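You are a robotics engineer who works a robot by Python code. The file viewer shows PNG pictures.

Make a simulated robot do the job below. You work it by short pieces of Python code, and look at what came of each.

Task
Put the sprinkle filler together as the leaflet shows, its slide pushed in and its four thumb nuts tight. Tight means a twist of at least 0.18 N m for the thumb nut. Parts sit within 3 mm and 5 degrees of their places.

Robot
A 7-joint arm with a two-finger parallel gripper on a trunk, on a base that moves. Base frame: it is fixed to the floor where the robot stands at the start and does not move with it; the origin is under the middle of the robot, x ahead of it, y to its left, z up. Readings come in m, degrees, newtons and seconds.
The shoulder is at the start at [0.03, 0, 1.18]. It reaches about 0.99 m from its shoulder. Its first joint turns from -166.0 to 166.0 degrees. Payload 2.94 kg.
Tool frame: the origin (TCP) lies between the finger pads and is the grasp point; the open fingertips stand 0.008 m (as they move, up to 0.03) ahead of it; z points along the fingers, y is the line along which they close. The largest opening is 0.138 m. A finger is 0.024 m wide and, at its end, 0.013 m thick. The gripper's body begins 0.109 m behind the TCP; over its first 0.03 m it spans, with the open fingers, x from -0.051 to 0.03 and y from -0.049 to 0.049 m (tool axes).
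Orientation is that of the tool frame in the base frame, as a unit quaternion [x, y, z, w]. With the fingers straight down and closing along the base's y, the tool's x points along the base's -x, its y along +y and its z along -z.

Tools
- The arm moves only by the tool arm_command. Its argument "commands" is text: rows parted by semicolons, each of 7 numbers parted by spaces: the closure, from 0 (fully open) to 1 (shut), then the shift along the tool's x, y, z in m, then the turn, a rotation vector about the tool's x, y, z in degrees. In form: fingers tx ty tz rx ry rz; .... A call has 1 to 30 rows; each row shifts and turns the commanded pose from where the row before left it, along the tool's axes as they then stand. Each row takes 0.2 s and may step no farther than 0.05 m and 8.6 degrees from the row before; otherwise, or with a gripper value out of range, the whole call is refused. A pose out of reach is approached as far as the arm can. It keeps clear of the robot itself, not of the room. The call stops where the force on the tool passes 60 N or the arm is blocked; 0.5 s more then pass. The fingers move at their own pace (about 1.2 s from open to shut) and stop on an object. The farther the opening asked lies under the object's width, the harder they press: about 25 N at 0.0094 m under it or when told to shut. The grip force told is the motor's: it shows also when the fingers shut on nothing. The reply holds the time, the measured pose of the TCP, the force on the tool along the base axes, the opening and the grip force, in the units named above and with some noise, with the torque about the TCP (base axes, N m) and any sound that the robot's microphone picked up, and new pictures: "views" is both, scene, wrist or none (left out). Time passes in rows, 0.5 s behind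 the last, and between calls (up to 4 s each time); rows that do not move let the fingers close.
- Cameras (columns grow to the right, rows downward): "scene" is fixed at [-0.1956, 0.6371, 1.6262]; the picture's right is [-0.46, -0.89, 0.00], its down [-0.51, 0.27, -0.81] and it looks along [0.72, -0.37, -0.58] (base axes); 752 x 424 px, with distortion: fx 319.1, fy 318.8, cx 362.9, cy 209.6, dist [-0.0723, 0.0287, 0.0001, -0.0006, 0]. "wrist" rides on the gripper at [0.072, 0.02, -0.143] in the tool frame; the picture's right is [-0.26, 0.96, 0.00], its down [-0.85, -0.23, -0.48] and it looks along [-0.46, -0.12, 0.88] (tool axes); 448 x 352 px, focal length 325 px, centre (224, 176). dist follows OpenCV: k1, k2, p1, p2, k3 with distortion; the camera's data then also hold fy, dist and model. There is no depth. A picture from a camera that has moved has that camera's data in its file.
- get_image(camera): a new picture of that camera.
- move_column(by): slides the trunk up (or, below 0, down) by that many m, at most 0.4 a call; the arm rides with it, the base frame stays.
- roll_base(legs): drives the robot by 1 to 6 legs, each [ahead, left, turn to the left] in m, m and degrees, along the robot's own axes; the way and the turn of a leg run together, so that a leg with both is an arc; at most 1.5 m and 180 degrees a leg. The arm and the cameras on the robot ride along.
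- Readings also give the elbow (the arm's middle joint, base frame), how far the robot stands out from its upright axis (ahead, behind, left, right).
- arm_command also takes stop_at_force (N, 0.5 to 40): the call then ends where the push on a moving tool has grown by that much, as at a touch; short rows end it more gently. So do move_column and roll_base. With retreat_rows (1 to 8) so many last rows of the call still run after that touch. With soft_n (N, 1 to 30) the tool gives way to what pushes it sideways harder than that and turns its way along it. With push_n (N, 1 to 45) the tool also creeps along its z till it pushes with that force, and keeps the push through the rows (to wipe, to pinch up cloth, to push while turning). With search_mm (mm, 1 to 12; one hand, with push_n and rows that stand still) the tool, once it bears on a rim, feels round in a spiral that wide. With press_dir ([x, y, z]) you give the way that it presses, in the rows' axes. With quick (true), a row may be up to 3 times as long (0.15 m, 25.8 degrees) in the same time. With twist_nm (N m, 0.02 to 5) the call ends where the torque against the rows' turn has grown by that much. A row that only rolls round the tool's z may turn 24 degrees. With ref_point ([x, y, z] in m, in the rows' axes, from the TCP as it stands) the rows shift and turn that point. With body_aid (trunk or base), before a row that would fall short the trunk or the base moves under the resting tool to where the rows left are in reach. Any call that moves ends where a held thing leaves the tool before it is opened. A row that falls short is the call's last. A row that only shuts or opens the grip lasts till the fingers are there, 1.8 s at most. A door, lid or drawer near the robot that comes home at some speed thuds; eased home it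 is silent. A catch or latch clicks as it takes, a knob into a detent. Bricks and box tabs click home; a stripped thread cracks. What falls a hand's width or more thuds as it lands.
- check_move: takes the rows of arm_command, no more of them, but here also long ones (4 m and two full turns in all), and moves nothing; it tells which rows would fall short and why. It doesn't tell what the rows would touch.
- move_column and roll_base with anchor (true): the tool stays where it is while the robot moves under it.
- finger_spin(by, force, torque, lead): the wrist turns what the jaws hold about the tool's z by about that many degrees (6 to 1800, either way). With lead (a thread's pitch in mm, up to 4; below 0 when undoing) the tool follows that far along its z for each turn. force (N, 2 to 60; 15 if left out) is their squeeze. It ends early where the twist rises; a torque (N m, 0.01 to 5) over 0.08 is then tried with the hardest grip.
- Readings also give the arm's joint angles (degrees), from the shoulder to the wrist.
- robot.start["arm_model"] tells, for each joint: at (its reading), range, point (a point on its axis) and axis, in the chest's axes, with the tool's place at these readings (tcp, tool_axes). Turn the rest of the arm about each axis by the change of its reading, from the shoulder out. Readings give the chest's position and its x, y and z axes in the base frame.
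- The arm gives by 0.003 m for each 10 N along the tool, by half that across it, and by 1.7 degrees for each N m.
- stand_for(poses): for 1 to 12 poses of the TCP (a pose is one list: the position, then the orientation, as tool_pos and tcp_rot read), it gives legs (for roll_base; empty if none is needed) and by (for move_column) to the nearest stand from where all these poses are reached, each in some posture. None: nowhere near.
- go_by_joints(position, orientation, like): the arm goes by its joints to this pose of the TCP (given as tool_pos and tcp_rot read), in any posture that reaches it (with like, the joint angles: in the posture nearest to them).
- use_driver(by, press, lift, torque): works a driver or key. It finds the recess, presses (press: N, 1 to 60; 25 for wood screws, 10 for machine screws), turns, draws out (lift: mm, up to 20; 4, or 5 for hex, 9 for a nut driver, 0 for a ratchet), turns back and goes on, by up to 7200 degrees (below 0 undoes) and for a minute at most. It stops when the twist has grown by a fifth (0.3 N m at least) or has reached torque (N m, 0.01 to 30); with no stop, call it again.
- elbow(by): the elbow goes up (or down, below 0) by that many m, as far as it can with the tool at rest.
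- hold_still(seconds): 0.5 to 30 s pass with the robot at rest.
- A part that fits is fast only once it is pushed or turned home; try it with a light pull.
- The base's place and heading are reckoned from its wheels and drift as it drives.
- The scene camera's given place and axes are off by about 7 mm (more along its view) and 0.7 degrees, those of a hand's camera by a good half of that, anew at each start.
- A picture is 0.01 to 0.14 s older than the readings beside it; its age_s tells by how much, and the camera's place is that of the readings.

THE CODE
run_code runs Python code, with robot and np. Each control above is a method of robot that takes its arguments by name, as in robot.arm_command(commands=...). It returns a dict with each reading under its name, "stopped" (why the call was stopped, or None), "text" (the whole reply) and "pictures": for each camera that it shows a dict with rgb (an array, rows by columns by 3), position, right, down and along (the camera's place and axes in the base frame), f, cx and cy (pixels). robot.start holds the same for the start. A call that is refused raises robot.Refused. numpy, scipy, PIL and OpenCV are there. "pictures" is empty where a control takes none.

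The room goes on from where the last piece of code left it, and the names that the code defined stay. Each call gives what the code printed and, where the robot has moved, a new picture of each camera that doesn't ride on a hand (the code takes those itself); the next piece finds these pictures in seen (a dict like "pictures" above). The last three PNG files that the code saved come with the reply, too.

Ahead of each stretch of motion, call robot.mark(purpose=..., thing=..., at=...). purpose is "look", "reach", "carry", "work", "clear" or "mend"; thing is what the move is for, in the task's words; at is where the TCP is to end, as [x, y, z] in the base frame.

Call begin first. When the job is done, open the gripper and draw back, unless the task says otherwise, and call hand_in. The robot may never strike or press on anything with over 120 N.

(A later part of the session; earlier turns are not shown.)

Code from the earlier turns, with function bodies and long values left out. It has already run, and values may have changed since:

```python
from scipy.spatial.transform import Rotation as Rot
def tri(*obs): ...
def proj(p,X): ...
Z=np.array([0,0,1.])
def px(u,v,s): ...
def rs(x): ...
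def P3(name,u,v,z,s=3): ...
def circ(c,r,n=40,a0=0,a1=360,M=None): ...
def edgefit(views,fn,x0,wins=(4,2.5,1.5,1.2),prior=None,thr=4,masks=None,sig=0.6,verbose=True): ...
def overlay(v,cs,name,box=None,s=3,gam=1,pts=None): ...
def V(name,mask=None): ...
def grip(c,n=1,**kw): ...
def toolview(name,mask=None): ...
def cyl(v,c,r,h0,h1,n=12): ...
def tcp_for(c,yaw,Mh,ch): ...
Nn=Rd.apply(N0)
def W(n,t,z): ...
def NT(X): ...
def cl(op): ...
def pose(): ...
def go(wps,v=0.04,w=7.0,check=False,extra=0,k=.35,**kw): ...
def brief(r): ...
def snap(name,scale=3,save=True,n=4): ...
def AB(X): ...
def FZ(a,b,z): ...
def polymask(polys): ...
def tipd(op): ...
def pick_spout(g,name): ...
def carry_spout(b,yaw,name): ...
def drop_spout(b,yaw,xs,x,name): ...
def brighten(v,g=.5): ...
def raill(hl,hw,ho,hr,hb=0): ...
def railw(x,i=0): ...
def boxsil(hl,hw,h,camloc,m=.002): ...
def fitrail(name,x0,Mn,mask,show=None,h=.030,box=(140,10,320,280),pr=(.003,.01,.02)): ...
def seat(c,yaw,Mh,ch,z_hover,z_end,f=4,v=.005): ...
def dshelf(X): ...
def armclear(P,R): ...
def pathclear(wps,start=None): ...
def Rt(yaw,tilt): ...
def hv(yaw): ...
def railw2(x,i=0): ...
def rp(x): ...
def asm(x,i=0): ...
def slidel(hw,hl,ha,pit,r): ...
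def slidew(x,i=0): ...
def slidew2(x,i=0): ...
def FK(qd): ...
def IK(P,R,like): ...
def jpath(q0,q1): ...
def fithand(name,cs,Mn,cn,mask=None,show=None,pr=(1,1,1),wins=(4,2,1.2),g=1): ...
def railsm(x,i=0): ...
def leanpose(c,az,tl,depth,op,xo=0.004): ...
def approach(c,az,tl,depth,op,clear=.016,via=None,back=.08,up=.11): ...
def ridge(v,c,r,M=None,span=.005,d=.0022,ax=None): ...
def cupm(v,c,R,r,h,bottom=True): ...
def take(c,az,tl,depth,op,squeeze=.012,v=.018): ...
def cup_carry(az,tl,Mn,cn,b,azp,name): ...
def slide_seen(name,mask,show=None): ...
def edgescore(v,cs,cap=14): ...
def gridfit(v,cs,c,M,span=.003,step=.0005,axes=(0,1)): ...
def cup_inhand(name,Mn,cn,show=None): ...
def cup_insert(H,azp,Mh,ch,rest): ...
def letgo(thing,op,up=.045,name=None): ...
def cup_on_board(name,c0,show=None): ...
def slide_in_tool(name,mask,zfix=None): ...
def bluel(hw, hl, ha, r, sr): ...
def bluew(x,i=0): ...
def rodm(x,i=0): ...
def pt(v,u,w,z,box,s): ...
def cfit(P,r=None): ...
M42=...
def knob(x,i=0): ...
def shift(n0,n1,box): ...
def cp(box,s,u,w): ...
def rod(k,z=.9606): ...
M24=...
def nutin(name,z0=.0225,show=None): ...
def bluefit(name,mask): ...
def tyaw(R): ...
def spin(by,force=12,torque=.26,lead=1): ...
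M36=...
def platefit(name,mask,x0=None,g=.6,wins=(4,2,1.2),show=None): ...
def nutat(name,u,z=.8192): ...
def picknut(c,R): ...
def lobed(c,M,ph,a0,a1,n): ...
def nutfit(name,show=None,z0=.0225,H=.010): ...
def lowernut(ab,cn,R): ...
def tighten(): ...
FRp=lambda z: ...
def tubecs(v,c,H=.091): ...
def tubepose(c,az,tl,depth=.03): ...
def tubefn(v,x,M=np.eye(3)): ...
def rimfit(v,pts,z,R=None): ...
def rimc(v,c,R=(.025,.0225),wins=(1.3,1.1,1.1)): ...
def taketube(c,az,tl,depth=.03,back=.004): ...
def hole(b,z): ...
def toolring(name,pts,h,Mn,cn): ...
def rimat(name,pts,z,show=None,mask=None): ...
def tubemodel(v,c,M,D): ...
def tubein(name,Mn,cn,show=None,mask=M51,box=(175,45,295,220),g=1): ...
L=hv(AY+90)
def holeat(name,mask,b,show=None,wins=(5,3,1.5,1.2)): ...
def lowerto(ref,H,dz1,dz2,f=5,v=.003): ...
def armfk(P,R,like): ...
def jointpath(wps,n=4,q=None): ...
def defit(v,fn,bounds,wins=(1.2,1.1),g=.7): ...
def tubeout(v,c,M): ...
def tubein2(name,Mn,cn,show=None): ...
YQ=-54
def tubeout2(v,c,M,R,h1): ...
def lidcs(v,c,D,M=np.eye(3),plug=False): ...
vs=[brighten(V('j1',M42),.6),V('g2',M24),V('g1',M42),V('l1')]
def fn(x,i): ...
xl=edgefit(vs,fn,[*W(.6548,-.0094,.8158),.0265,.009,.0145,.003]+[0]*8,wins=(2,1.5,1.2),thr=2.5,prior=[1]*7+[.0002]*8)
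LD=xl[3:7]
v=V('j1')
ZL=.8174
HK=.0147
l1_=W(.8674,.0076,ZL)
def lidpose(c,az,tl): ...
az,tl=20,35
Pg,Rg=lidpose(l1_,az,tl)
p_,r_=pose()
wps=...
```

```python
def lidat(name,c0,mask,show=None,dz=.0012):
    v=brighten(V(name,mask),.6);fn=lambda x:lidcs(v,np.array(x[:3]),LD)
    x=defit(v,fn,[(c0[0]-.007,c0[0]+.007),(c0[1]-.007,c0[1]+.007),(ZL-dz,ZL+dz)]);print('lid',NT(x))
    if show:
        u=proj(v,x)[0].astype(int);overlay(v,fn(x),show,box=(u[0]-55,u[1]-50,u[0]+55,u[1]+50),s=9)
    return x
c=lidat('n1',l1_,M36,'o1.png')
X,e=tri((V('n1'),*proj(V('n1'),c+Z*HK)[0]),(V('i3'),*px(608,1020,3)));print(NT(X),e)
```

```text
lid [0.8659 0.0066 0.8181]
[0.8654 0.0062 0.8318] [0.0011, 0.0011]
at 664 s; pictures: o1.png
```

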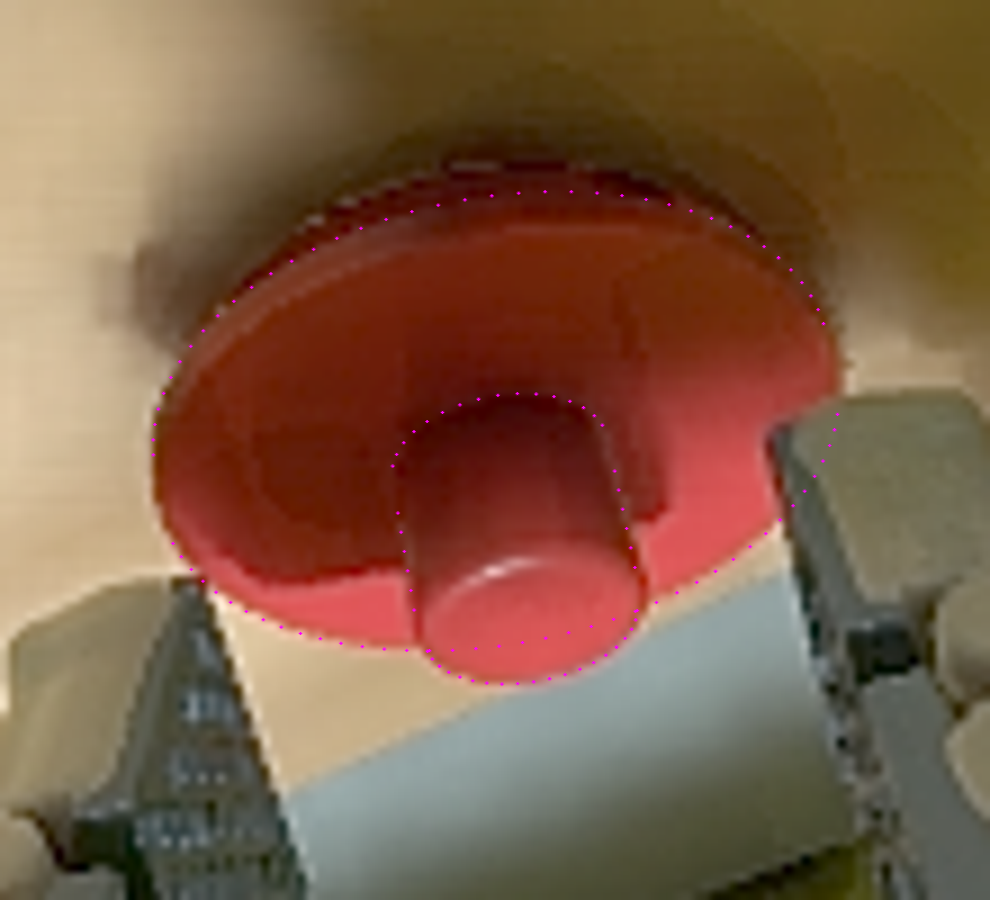

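```python
print(tipd(.017),tipd(.03))
M17=polymask([[(565,420),(632,400),(668,520),(650,775),(610,830),(530,1056),(300,1056),(420,690),(490,520)],[(722,375),(800,360),(880,430),(965,640),(1210,990),(1344,960),(1344,1056),(580,1056),(980,975),(800,725),(738,500)]])
def lidin(name,Mn,cn,show=None,tr=.05):
    tv=brighten(toolview(name,M17),.6)
    Mx=lambda x:Rot.from_rotvec(Mn@[x[3],x[4],0]).as_matrix()@Mn
    fn=lambda x:lidcs(tv,np.array(x[:3]),LD,Mx(x))
    x=defit(tv,fn,[(cn[0]-.003,cn[0]+.003),(cn[1]-.002,cn[1]+.002),(cn[2]-.003,cn[2]+.003),(-tr,tr),(-tr,tr)])
    print(name,'disc',(x[:3]*1000).round(2),'was',(cn*1000).round(2),'tilt',np.degrees(x[3:]).round(2))
    if show:overlay(tv,fn(x),show,box=(170,85,290,195),s=8)
    return Mx(x),x[:3]
def takelid(c,az,tl):
    Pg,R=lidpose(c,az,tl)
    go([(Pg+Z*.007-hv(az)*.008*tl/35,R,cl(.030)),(Pg,R,cl(.028))],v=.014,k=0)
    grip(cl(.009))
    p_,r_=pose();Mn=r_.as_matrix().T@Rot.from_euler('z',az,degrees=True).as_matrix();return Mn,r_.inv().apply(np.array(c)-p_)
Mn,cn=takelid(c,az,tl)
snap('n2',n=12)
ML,cL=lidin('n2',Mn,cn,'o1.png')
```

```text
0.0307967979195839 0.03044121892927693
   innov mm [ 0.2 -0.   0.3] deg [-0.06 -0.05 -0.07]
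pos [0.6724 0.5168 0.853 ] NT [0.8544 0.01   0.853 ] F [-0.2, 0.0, 0.1] M [0.0, -0.04, -0.02] open 0.028 gf 0.2 J [-54  70   0  60 -44  27  68] t 664.9
pos [0.6724 0.5168 0.853 ] NT [0.8544 0.01   0.853 ] F [-0.2, 0.1, 2.1] M [0.05, 0.0, -0.03] open 0.0175 gf 18.2 J [-54  70   0  60 -44  26  68] t 666.0
  > mean force: [0.04, 0.04, 0.59]
n2 disc [11.37 -0.55 35.36] was [10.25 -0.   35.44] tilt [-1.15  0.82]
at 666 s; pictures: scene, n2.png, o1.png
```

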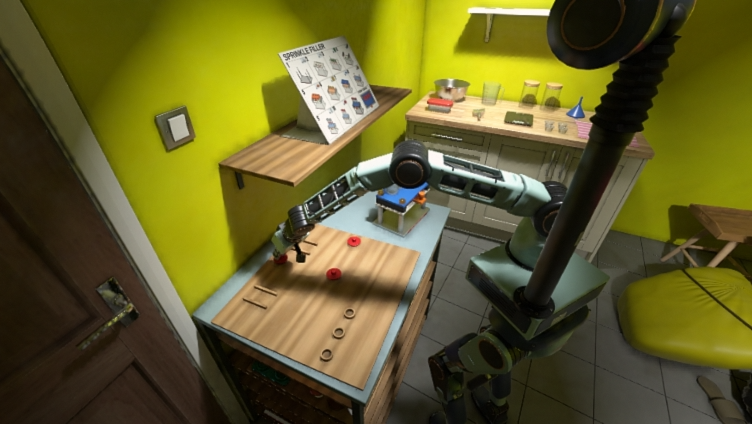

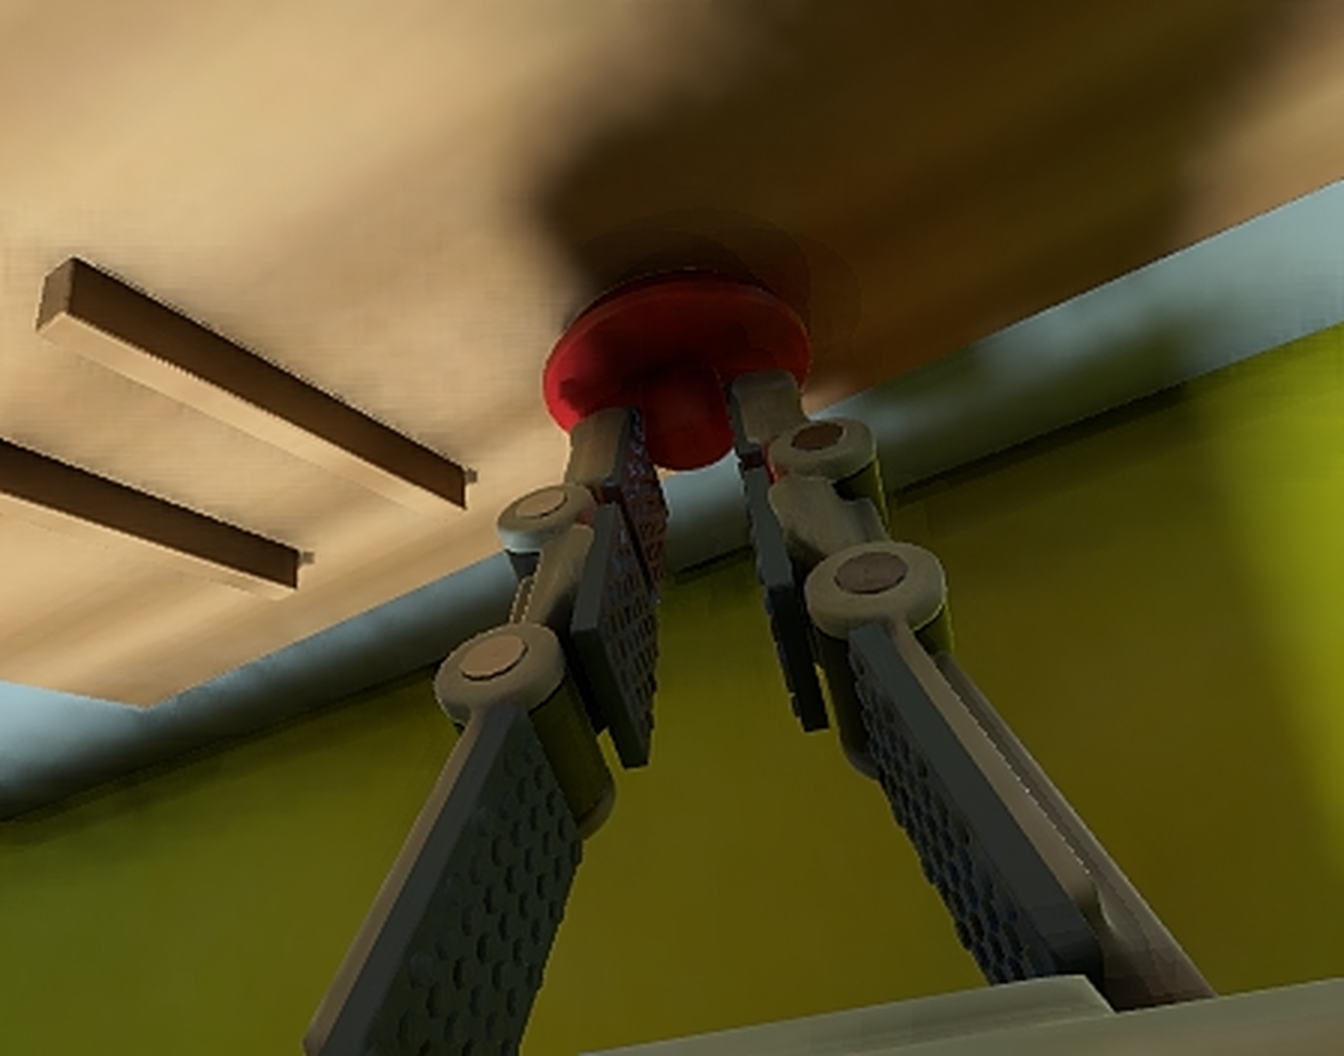

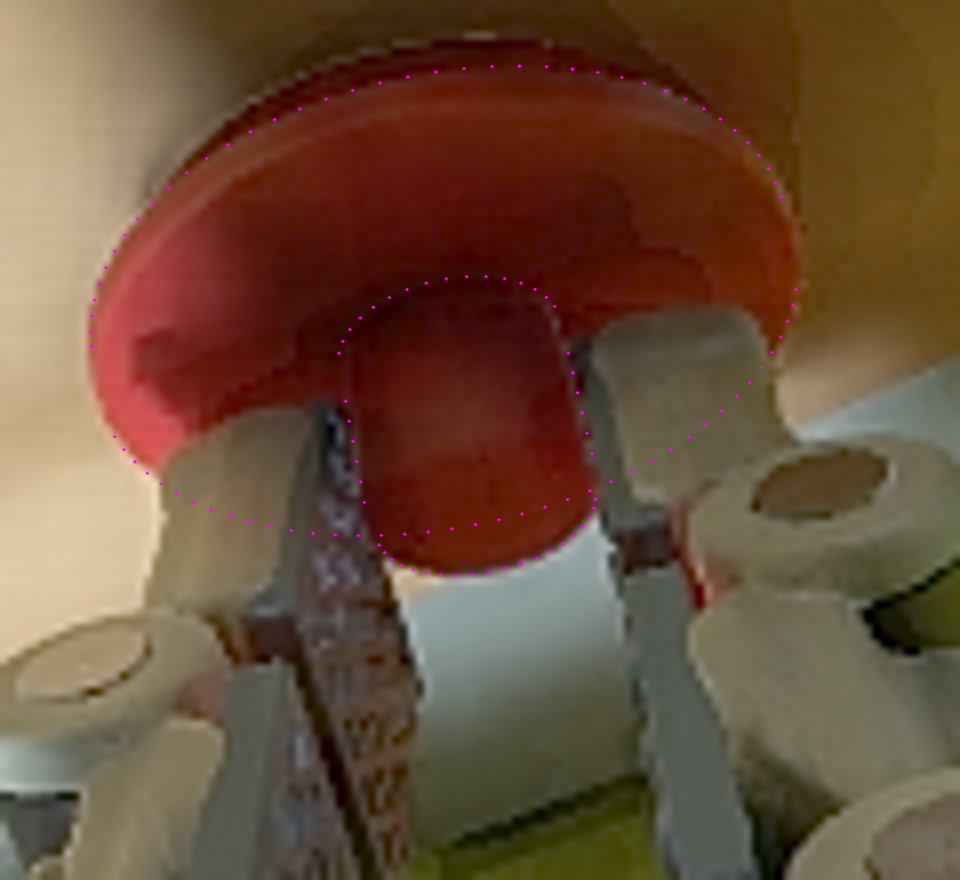

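```python
ZT=1.036;YQ=-45
P1,R1=tcp_for(FZ(.023,-.0552,ZT+.0094+.009),YQ,Mn,cL)
p_,r_=pose()
wps=[(p_+Z*.018-hv(az)*.006,r_,None),(W(.75,.0,.925),Rt(12,35),None),(W(.615,-.15,1.04),Rt(-22,35),None),(W(.58,-.33,1.108),Rt(-40,35),None),(P1+Z*.016+L*.03,R1,None),(P1,R1,None)]
jointpath(wps,2)
go(wps,v=.036,w=7,check=True)
```

```text
[0.852 0.011 0.862] [-54  68   0  61 -44  27  68] fore 0.070 body 0.138 elbow-up 0.076 cam 0.237
[0.849 0.012 0.871] [-54  67   0  63 -44  27  68] fore 0.065 body 0.129 elbow-up 0.070 cam 0.228
[0.799 0.006 0.898] [-60  58  -6  78 -45  24  78] fore 0.074 body 0.102 elbow-up 0.075 cam 0.206
[0.75  0.    0.925] [-66  50 -12  89 -45  22  86] fore 0.096 body 0.077 elbow-up 0.096 cam 0.195
[ 0.682 -0.075  0.982] [-69  38 -17 102 -42  29  95] fore 0.132 body 0.031 elbow-up 0.132 cam 0.169
[ 0.615 -0.15   1.04 ] [-69  27 -21 110 -39  39 100] fore 0.176 body 0.050 elbow-up 0.176 cam 0.161
[ 0.597 -0.24   1.074] [-62  23 -25 110 -36  42  95] fore 0.187 body 0.055 elbow-up 0.187 cam 0.146
[ 0.58  -0.33   1.108] [-53  22 -27 106 -32  45  89] fore 0.202 body 0.072 elbow-up 0.202 cam 0.136
[ 0.577 -0.387  1.107] [-47  24 -28 103 -30  43  83] fore 0.199 body 0.073 elbow-up 0.199 cam 0.132
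[ 0.574 -0.444  1.106] [-39  27 -28  99 -27  42  78] fore 0.195 body 0.074 elbow-up 0.195 cam 0.128
[ 0.571 -0.459  1.098] [-38  28 -27  99 -27  40  77] fore 0.192 body 0.075 elbow-up 0.192 cam 0.131
[ 0.568 -0.474  1.09 ] [-36  29 -27  98 -26  38  75] fore 0.190 body 0.076 elbow-up 0.190 cam 0.134
21 every row is in reach
at 666 s; pictures: scene
```

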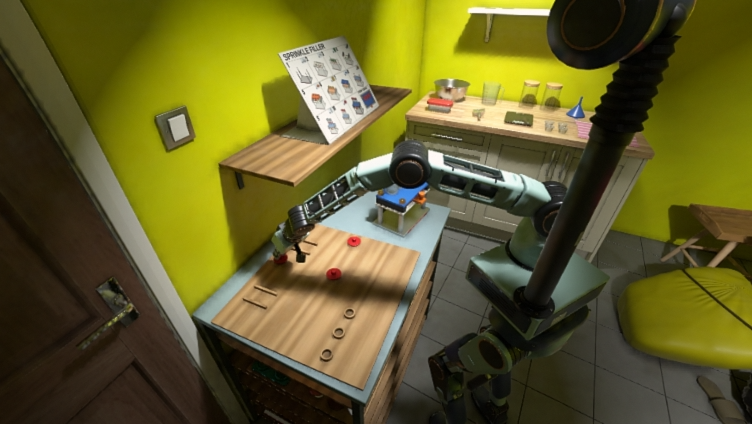

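```python
robot.mark(purpose='carry',thing='red lid',at=(P1-Z*.015).tolist())
wps=[(p_+Z*.018-hv(az)*.006,r_,None),(W(.73,.0,.92),Rt(10,35),None),(W(.605,-.15,1.035),Rt(-22,35),None),(W(.58,-.33,1.108),Rt(-40,35),None),(P1+Z*.016+L*.03,R1,None),(P1,R1,None)]
go(wps,v=.036,w=7)
snap('n3',n=12)
ML,cL=lidin('n3',Mn,cL,'o1.png')
```

```text
innov mm [-0.7  0.8 -0.6] deg [-0.12 -0.17 -0.07]
pos [ 0.7305 -0.0418  1.0897] NT [ 0.5682 -0.4733  1.0897] F [0.4, -0.6, 0.1] M [-0.01, -0.03, 0.01] open 0.0175 gf 18.5 J [-36  29 -27  99 -27  38  76] t 670.9
n3 disc [11.54 -0.62 35.25] was [11.37 -0.55 35.36] tilt [ 0.56 -3.09]
at 671 s; pictures: scene, n3.png, o1.png
```

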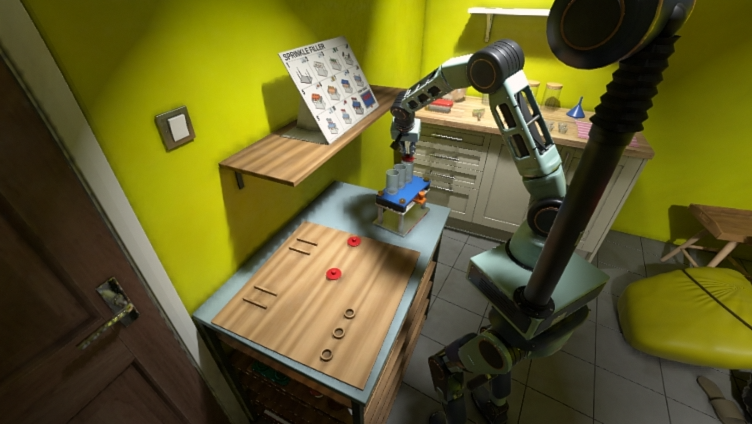

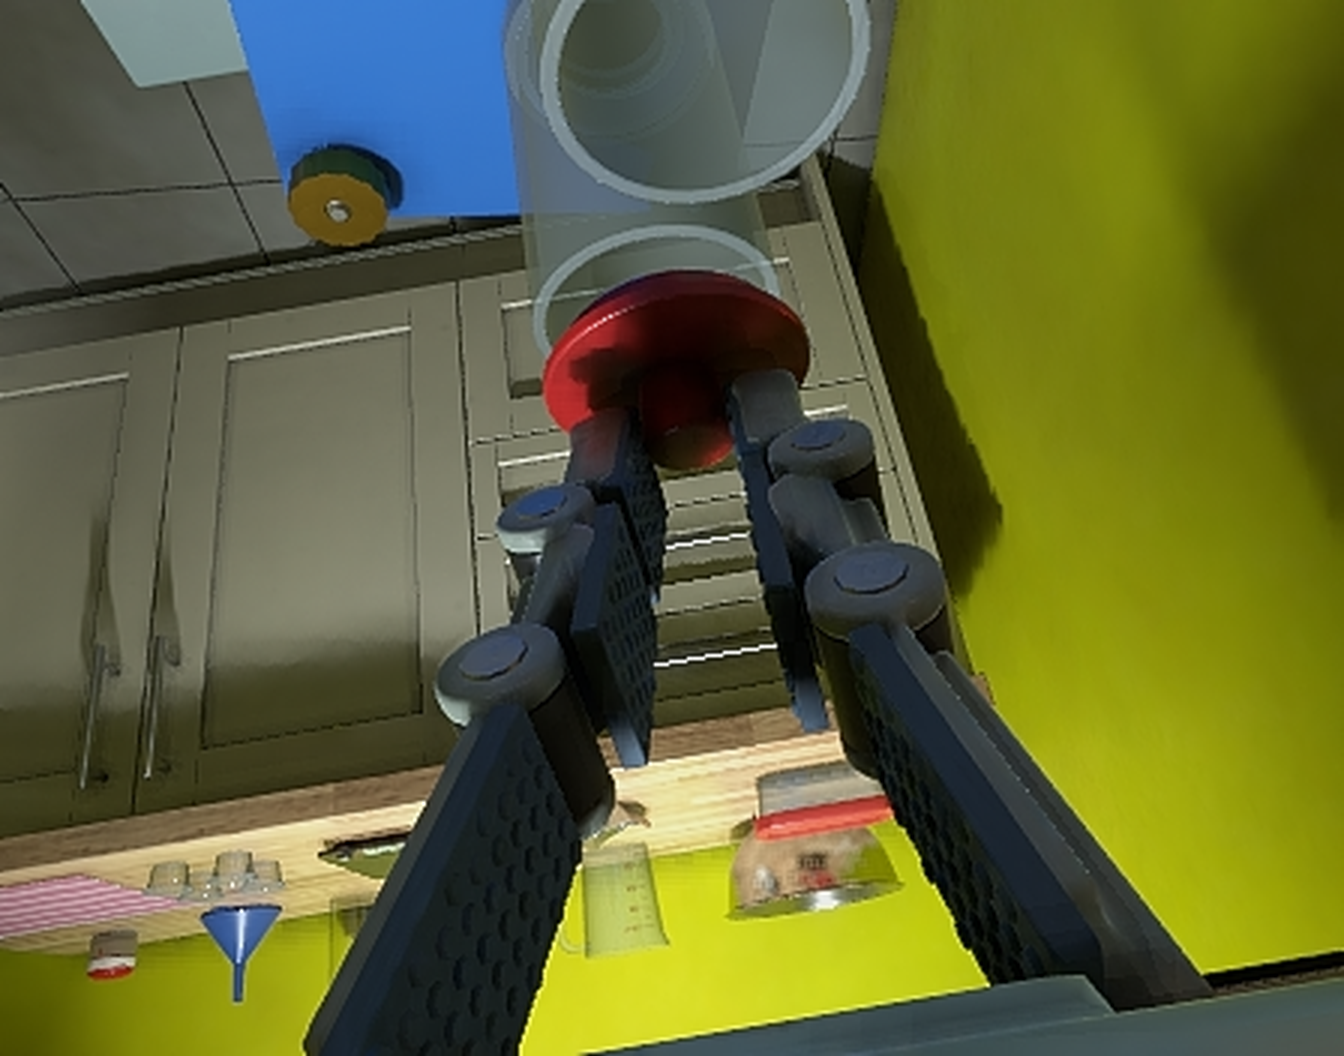

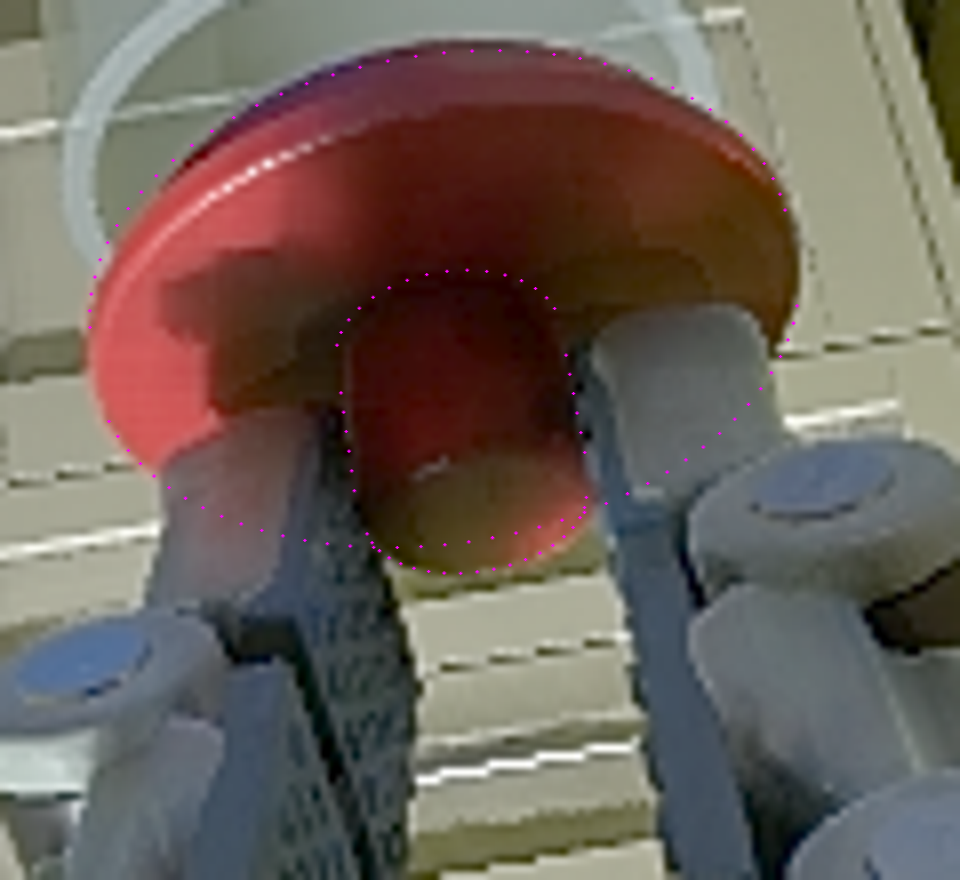

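```python
ML,cL=lidin('n2',Mn,cn)
Mlid=M17|polymask([[(535,380),(560,315),(620,275),(690,260),(770,282),(818,345),(810,400),(700,480),(570,440)]])
def rims(name,mask,bs,show=None,RO=.02535,RI=.02285,g=1):
    v=brighten(V(name,mask),g)
    fn=lambda x:[circ(FZ(x[1+2*i],x[2+2*i],x[0]),r,72) for i in range(len(bs)) for r in(RO,RI)]
    bd=[(ZT-.003,ZT+.003)]
    for b in bs:bd+=[(.019,.028),(b-.005,b+.005)]
    x=defit(v,fn,bd);print(name,'rims z,a,b',x)
    if show:overlay(v,fn(x),show,box=(160,0,300,140),s=7)
    return x
x=rims('n3',Mlid,[-.0548,0],'o1.png')
p_,r_=pose();print('lid',AB(p_+r_.apply(cL)),'plug',AB(p_+r_.apply(cL-Mn[:,2]*.0094)))
print('FR',AB(P3('n3',338,209,.9598)))
```

```text
n2 disc [11.37 -0.55 35.36] was [10.25 -0.   35.44] tilt [-1.15  0.82]
n3 rims z,a,b [ 1.0351  0.0218 -0.0578  0.0236 -0.0016]
lid [ 0.0229 -0.0549  1.0542] plug [ 0.0229 -0.0549  1.0448]
FR [-0.0488 -0.0996  0.9598]
at 671 s; pictures: o1.png
```

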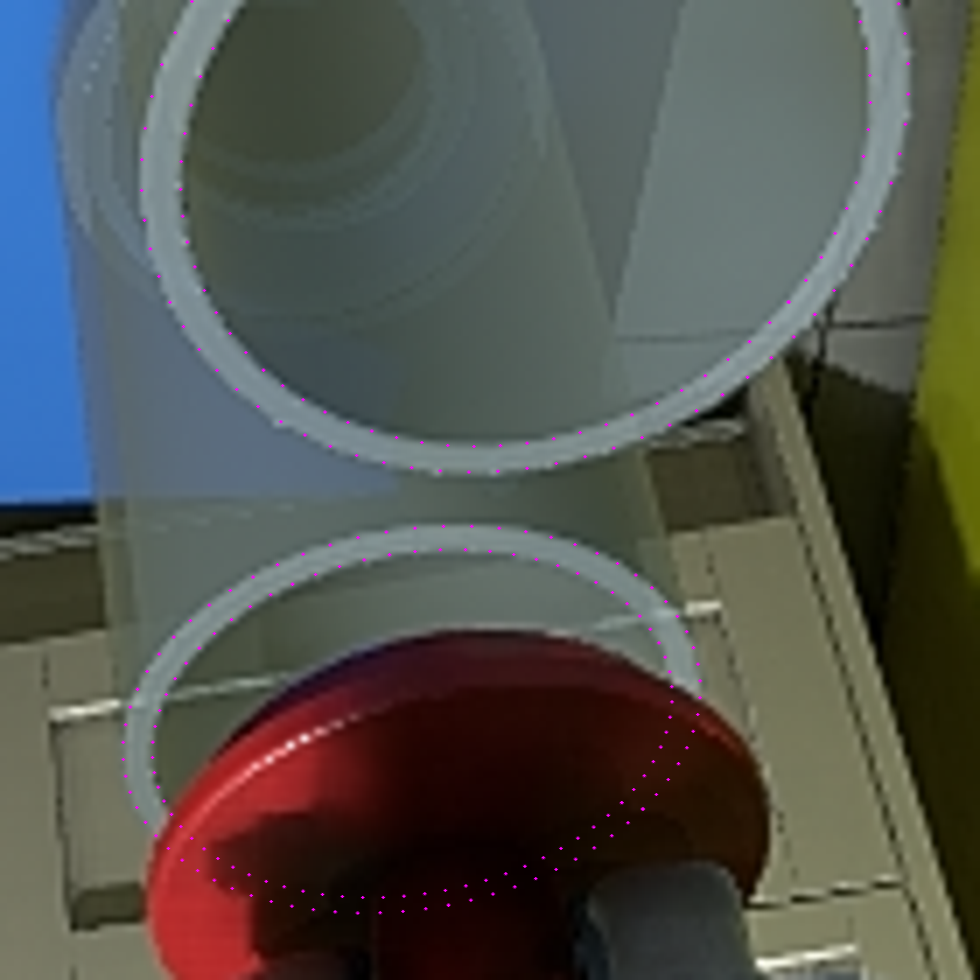

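```python
r=lowerto(cL,FZ(.0221,-.0574,0),.006,.021,f=2.5,v=.002)
snap('n4',n=12)
```

```text
innov mm [ 1.5  0.1 -1.3] deg [-0.1  -0.08 -0.09]
pos [ 0.7309 -0.0444  1.0837] NT [ 0.5669 -0.4756  1.0837] F [-1.3, 0.4, -0.8] M [0.02, 0.0, 0.02] open 0.0175 gf 18.0 J [-35  30 -27  99 -27  37  76] t 671.6
   innov mm [-0.5  0.3 -0. ] deg [-0.07 -0.14 -0.01]
pos [ 0.7309 -0.0444  1.0751] NT [ 0.5669 -0.4756  1.0751] F [-0.6, 0.3, 0.2] M [-0.01, 0.0, 0.01] open 0.0175 gf 18.5 J [-35  30 -27 100 -27  36  77] t 673.7
  > stopped in row 8: the force on the tool changed by as much as was asked; the commanded pose now lies on the row's line, as far along as the tool got
ref at [ 0.0221 -0.0574  1.0396]
at 674 s; pictures: scene, n4.png
```

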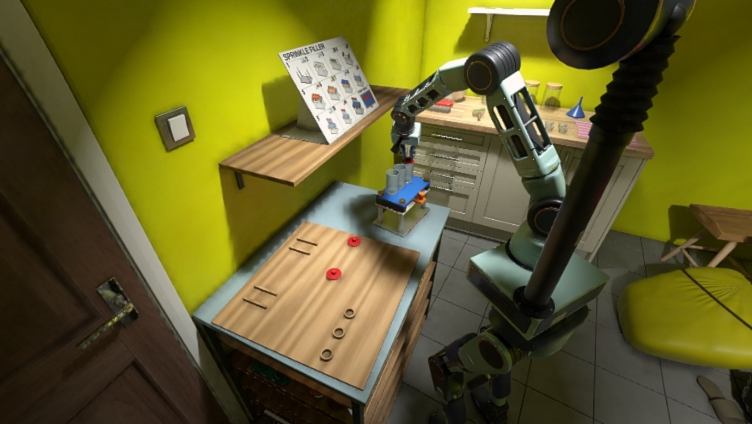

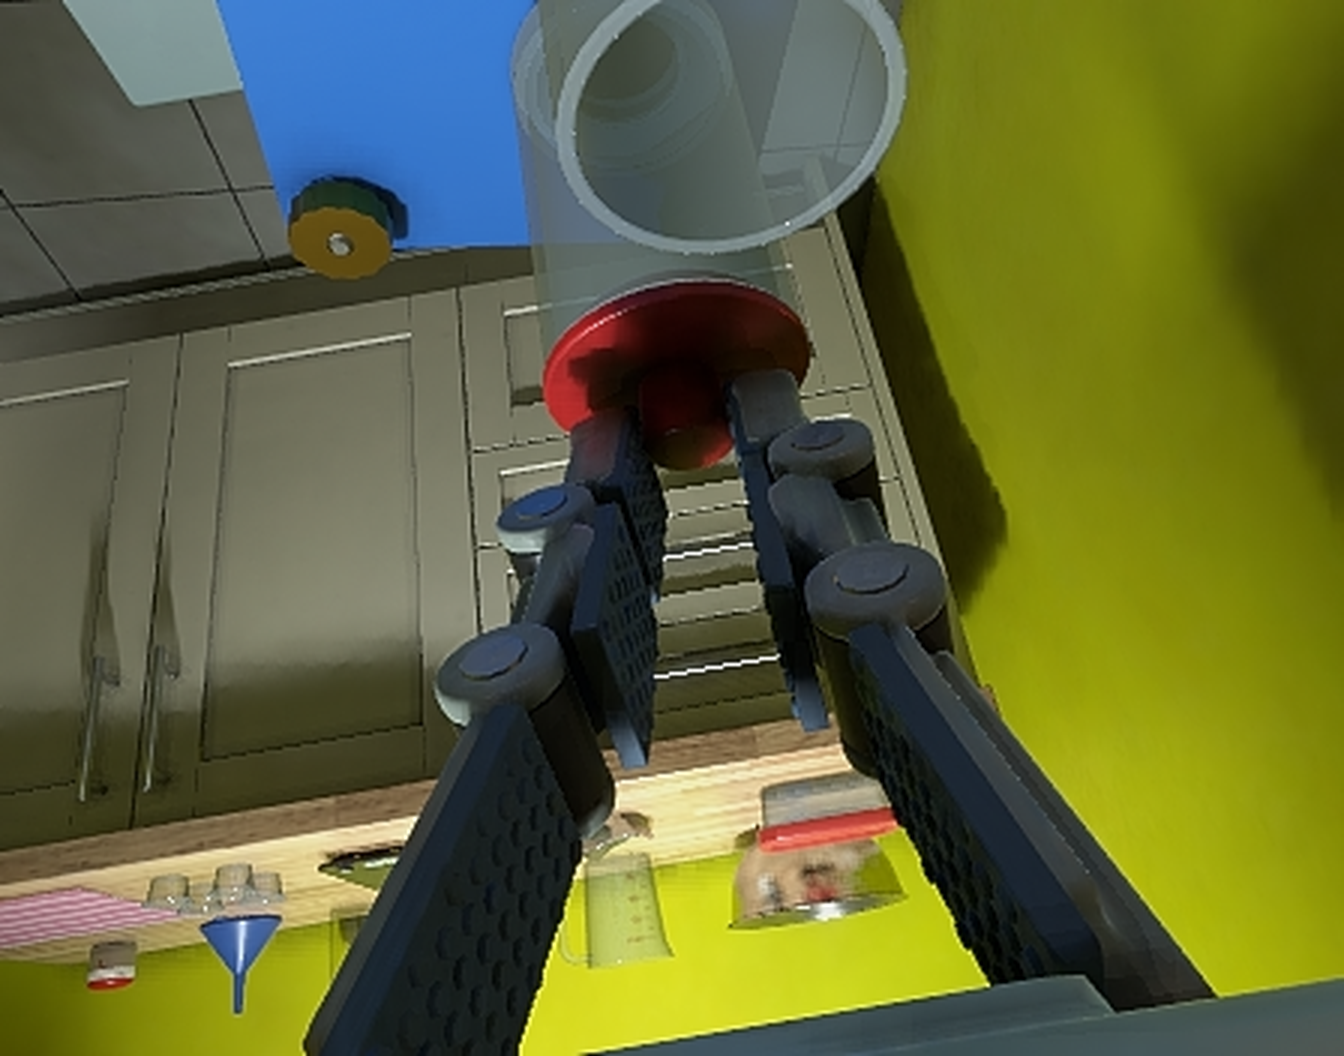

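```python
p_,r_=pose()
robot.mark(purpose='clear',thing='red lid',at=(p_+Z*.03).tolist())
grip(cl(.034));go([(p_+Z*.028-hv(YQ)*.012,r_,None)],v=.025)
snap('n5',n=12)
l3_=W(.667,-.189,ZL);az,tl=-15,15
Pg,Rg=lidpose(l3_,az,tl)
wps=[(W(.575,-.33,1.095),Rt(-40,28),None),(W(.60,-.21,1.0),Rt(-27,20),None),(Pg+Z*.06-hv(az)*.025-Nn*.01,Rt(az-2,tl+1),None),(Pg+Z*.024-hv(az)*.008,Rg,None)]
jointpath(wps+[(Pg,Rg,None)],2)
```

```text
pos [ 0.7309 -0.0444  1.0751] NT [ 0.5669 -0.4756  1.0751] F [0.2, 0.2, 0.3] M [0.01, -0.03, 0.07] open 0.0347 gf 0.1 J [-36  30 -27 100 -27  36  77] t 674.2
  > mean force: [-0.18, -0.08, 0.26]
   innov mm [-0.5  0.5 -0.6] deg [-0.05 -0.17 -0.1 ]
pos [ 0.7222 -0.0358  1.1028] NT [ 0.5651 -0.4635  1.1028] F [-0.4, 0.2, 0.0] M [0.03, -0.02, -0.01] open 0.0347 gf 0.0 J [-37  27 -28 100 -27  40  76] t 675.0
[ 0.57  -0.397  1.099] [-41  24 -25 102 -26  43  78] fore 0.202 body 0.076 elbow-up 0.202 cam 0.138
[ 0.575 -0.33   1.095] [-46  22 -22 104 -24  46  80] fore 0.204 body 0.070 elbow-up 0.204 cam 0.138
[ 0.587 -0.27   1.047] [-47  25 -18 107 -22  41  79] fore 0.176 body 0.056 elbow-up 0.176 cam 0.142
[ 0.6  -0.21  1.  ] [-48  29 -13 107 -19  37  77] fore 0.150 body 0.053 elbow-up 0.150 cam 0.152
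[ 0.619 -0.188  0.957] [-46  35 -10 104 -18  33  74] fore 0.123 body 0.047 elbow-up 0.123 cam 0.163
[ 0.638 -0.165  0.913] [-45  41  -6 101 -18  30  71] fore 0.104 body 0.077 elbow-up 0.104 cam 0.181
[ 0.649 -0.172  0.895] [-43  44  -5  98 -18  30  69] fore 0.097 body 0.094 elbow-up 0.097 cam 0.189
[ 0.659 -0.179  0.877] [-41  48  -4  95 -18  29  67] fore 0.093 body 0.112 elbow-up 0.093 cam 0.199
[ 0.661 -0.182  0.865] [-41  49  -4  95 -18  28  67] fore 0.096 body 0.124 elbow-up 0.096 cam 0.208
[ 0.664 -0.185  0.853] [-41  51  -5  94 -18  27  67] fore 0.101 body 0.136 elbow-up 0.102 cam 0.217
at 675 s; pictures: scene, n5.png
```

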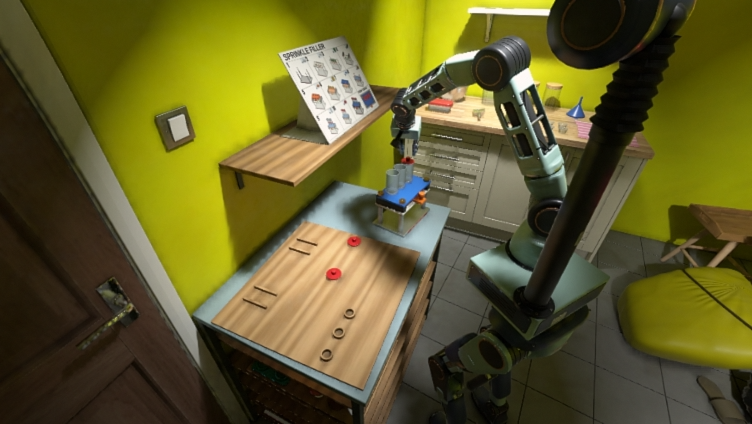

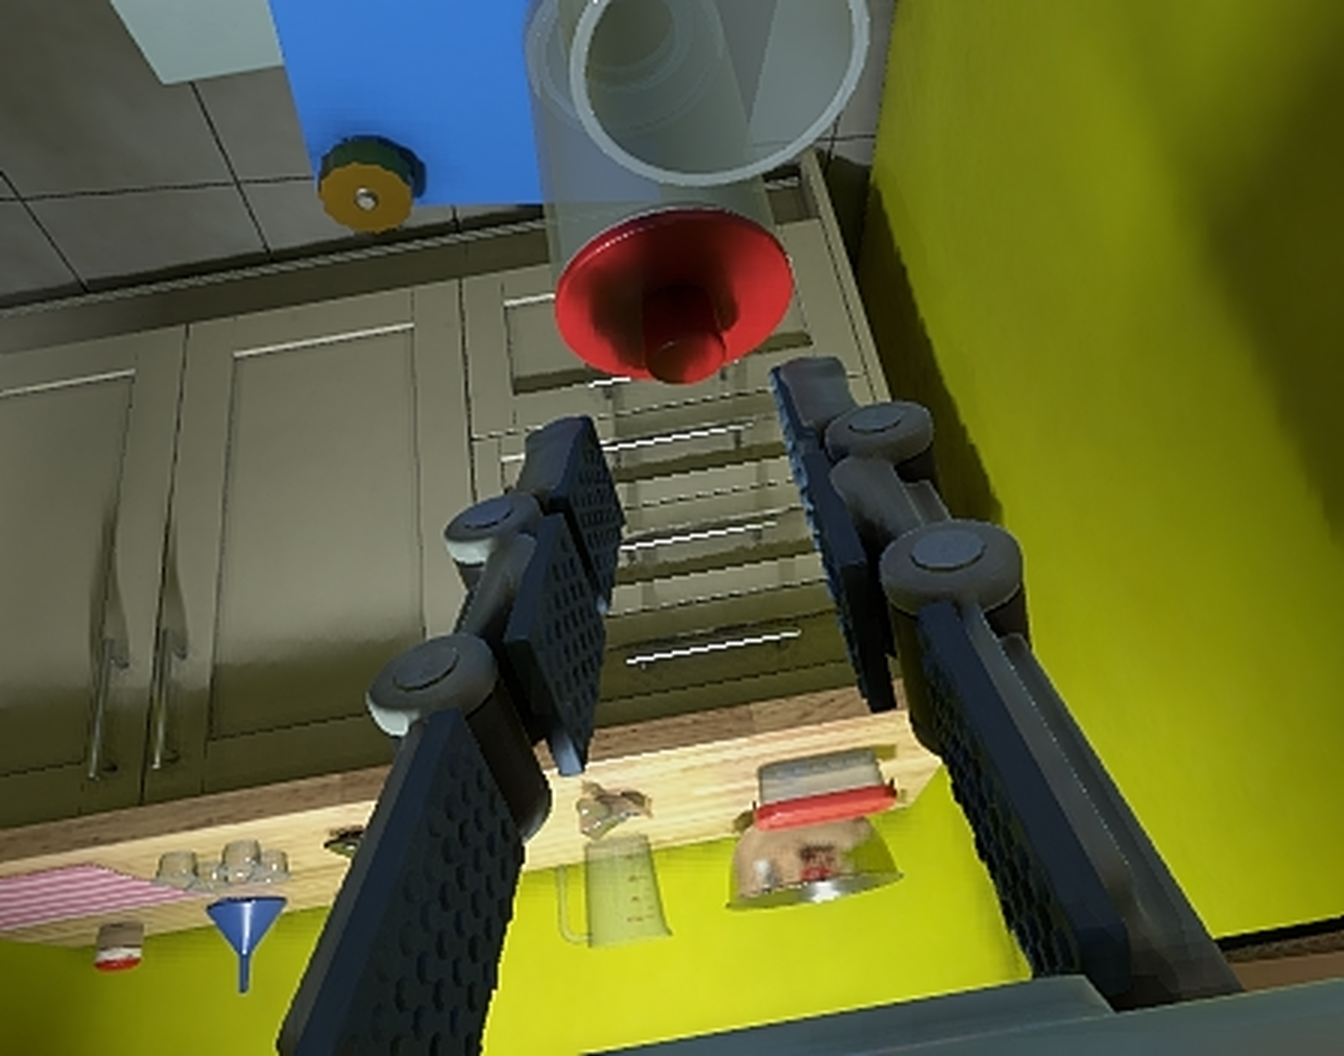

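```python
def lidw(name,b,mask,show=None,box=(160,0,300,140)):
    v=brighten(V(name,mask),.7);Mx=lambda x:Rot.from_rotvec([x[3],x[4],0]).as_matrix()
    fn=lambda x:lidcs(v,FZ(*x[:3]),LD,Mx(x))
    x=defit(v,fn,[(.019,.028),(b-.005,b+.005),(1.036,1.043),(-.03,.03),(-.03,.03)]);print(name,'lid',x[:3],'tilt',np.degrees(x[3:]).round(1))
    if show:overlay(v,fn(x),show,box=box,s=7)
    return x
lidw('n5',-.0555,M36,'o1.png');rims('n5',M36,[0])
robot.mark(purpose='reach',thing='red lid',at=Pg.tolist())
go(wps,v=.038,w=7)
snap('p1',n=12)
c=lidat('p1',l3_,M36,'o2.png')
```

```text
n5 lid [ 0.0231 -0.0565  1.0397] tilt [0.3 0.8]
n5 rims z,a,b [ 1.0347  0.0248 -0.0013]
   innov mm [ 0.2 -0.1 -0.5] deg [ 0.   -0.04 -0.21]
pos [0.6279 0.2487 0.8769] NT [ 0.6589 -0.1788  0.8769] F [0.5, -0.2, 0.9] M [-0.02, 0.01, 0.0] open 0.0347 gf 0.1 J [-42  48  -5  96 -17  29  66] t 678.0
lid [ 0.6655 -0.1876  0.8191]
at 678 s; pictures: scene, o1.png, p1.png, o2.png
```

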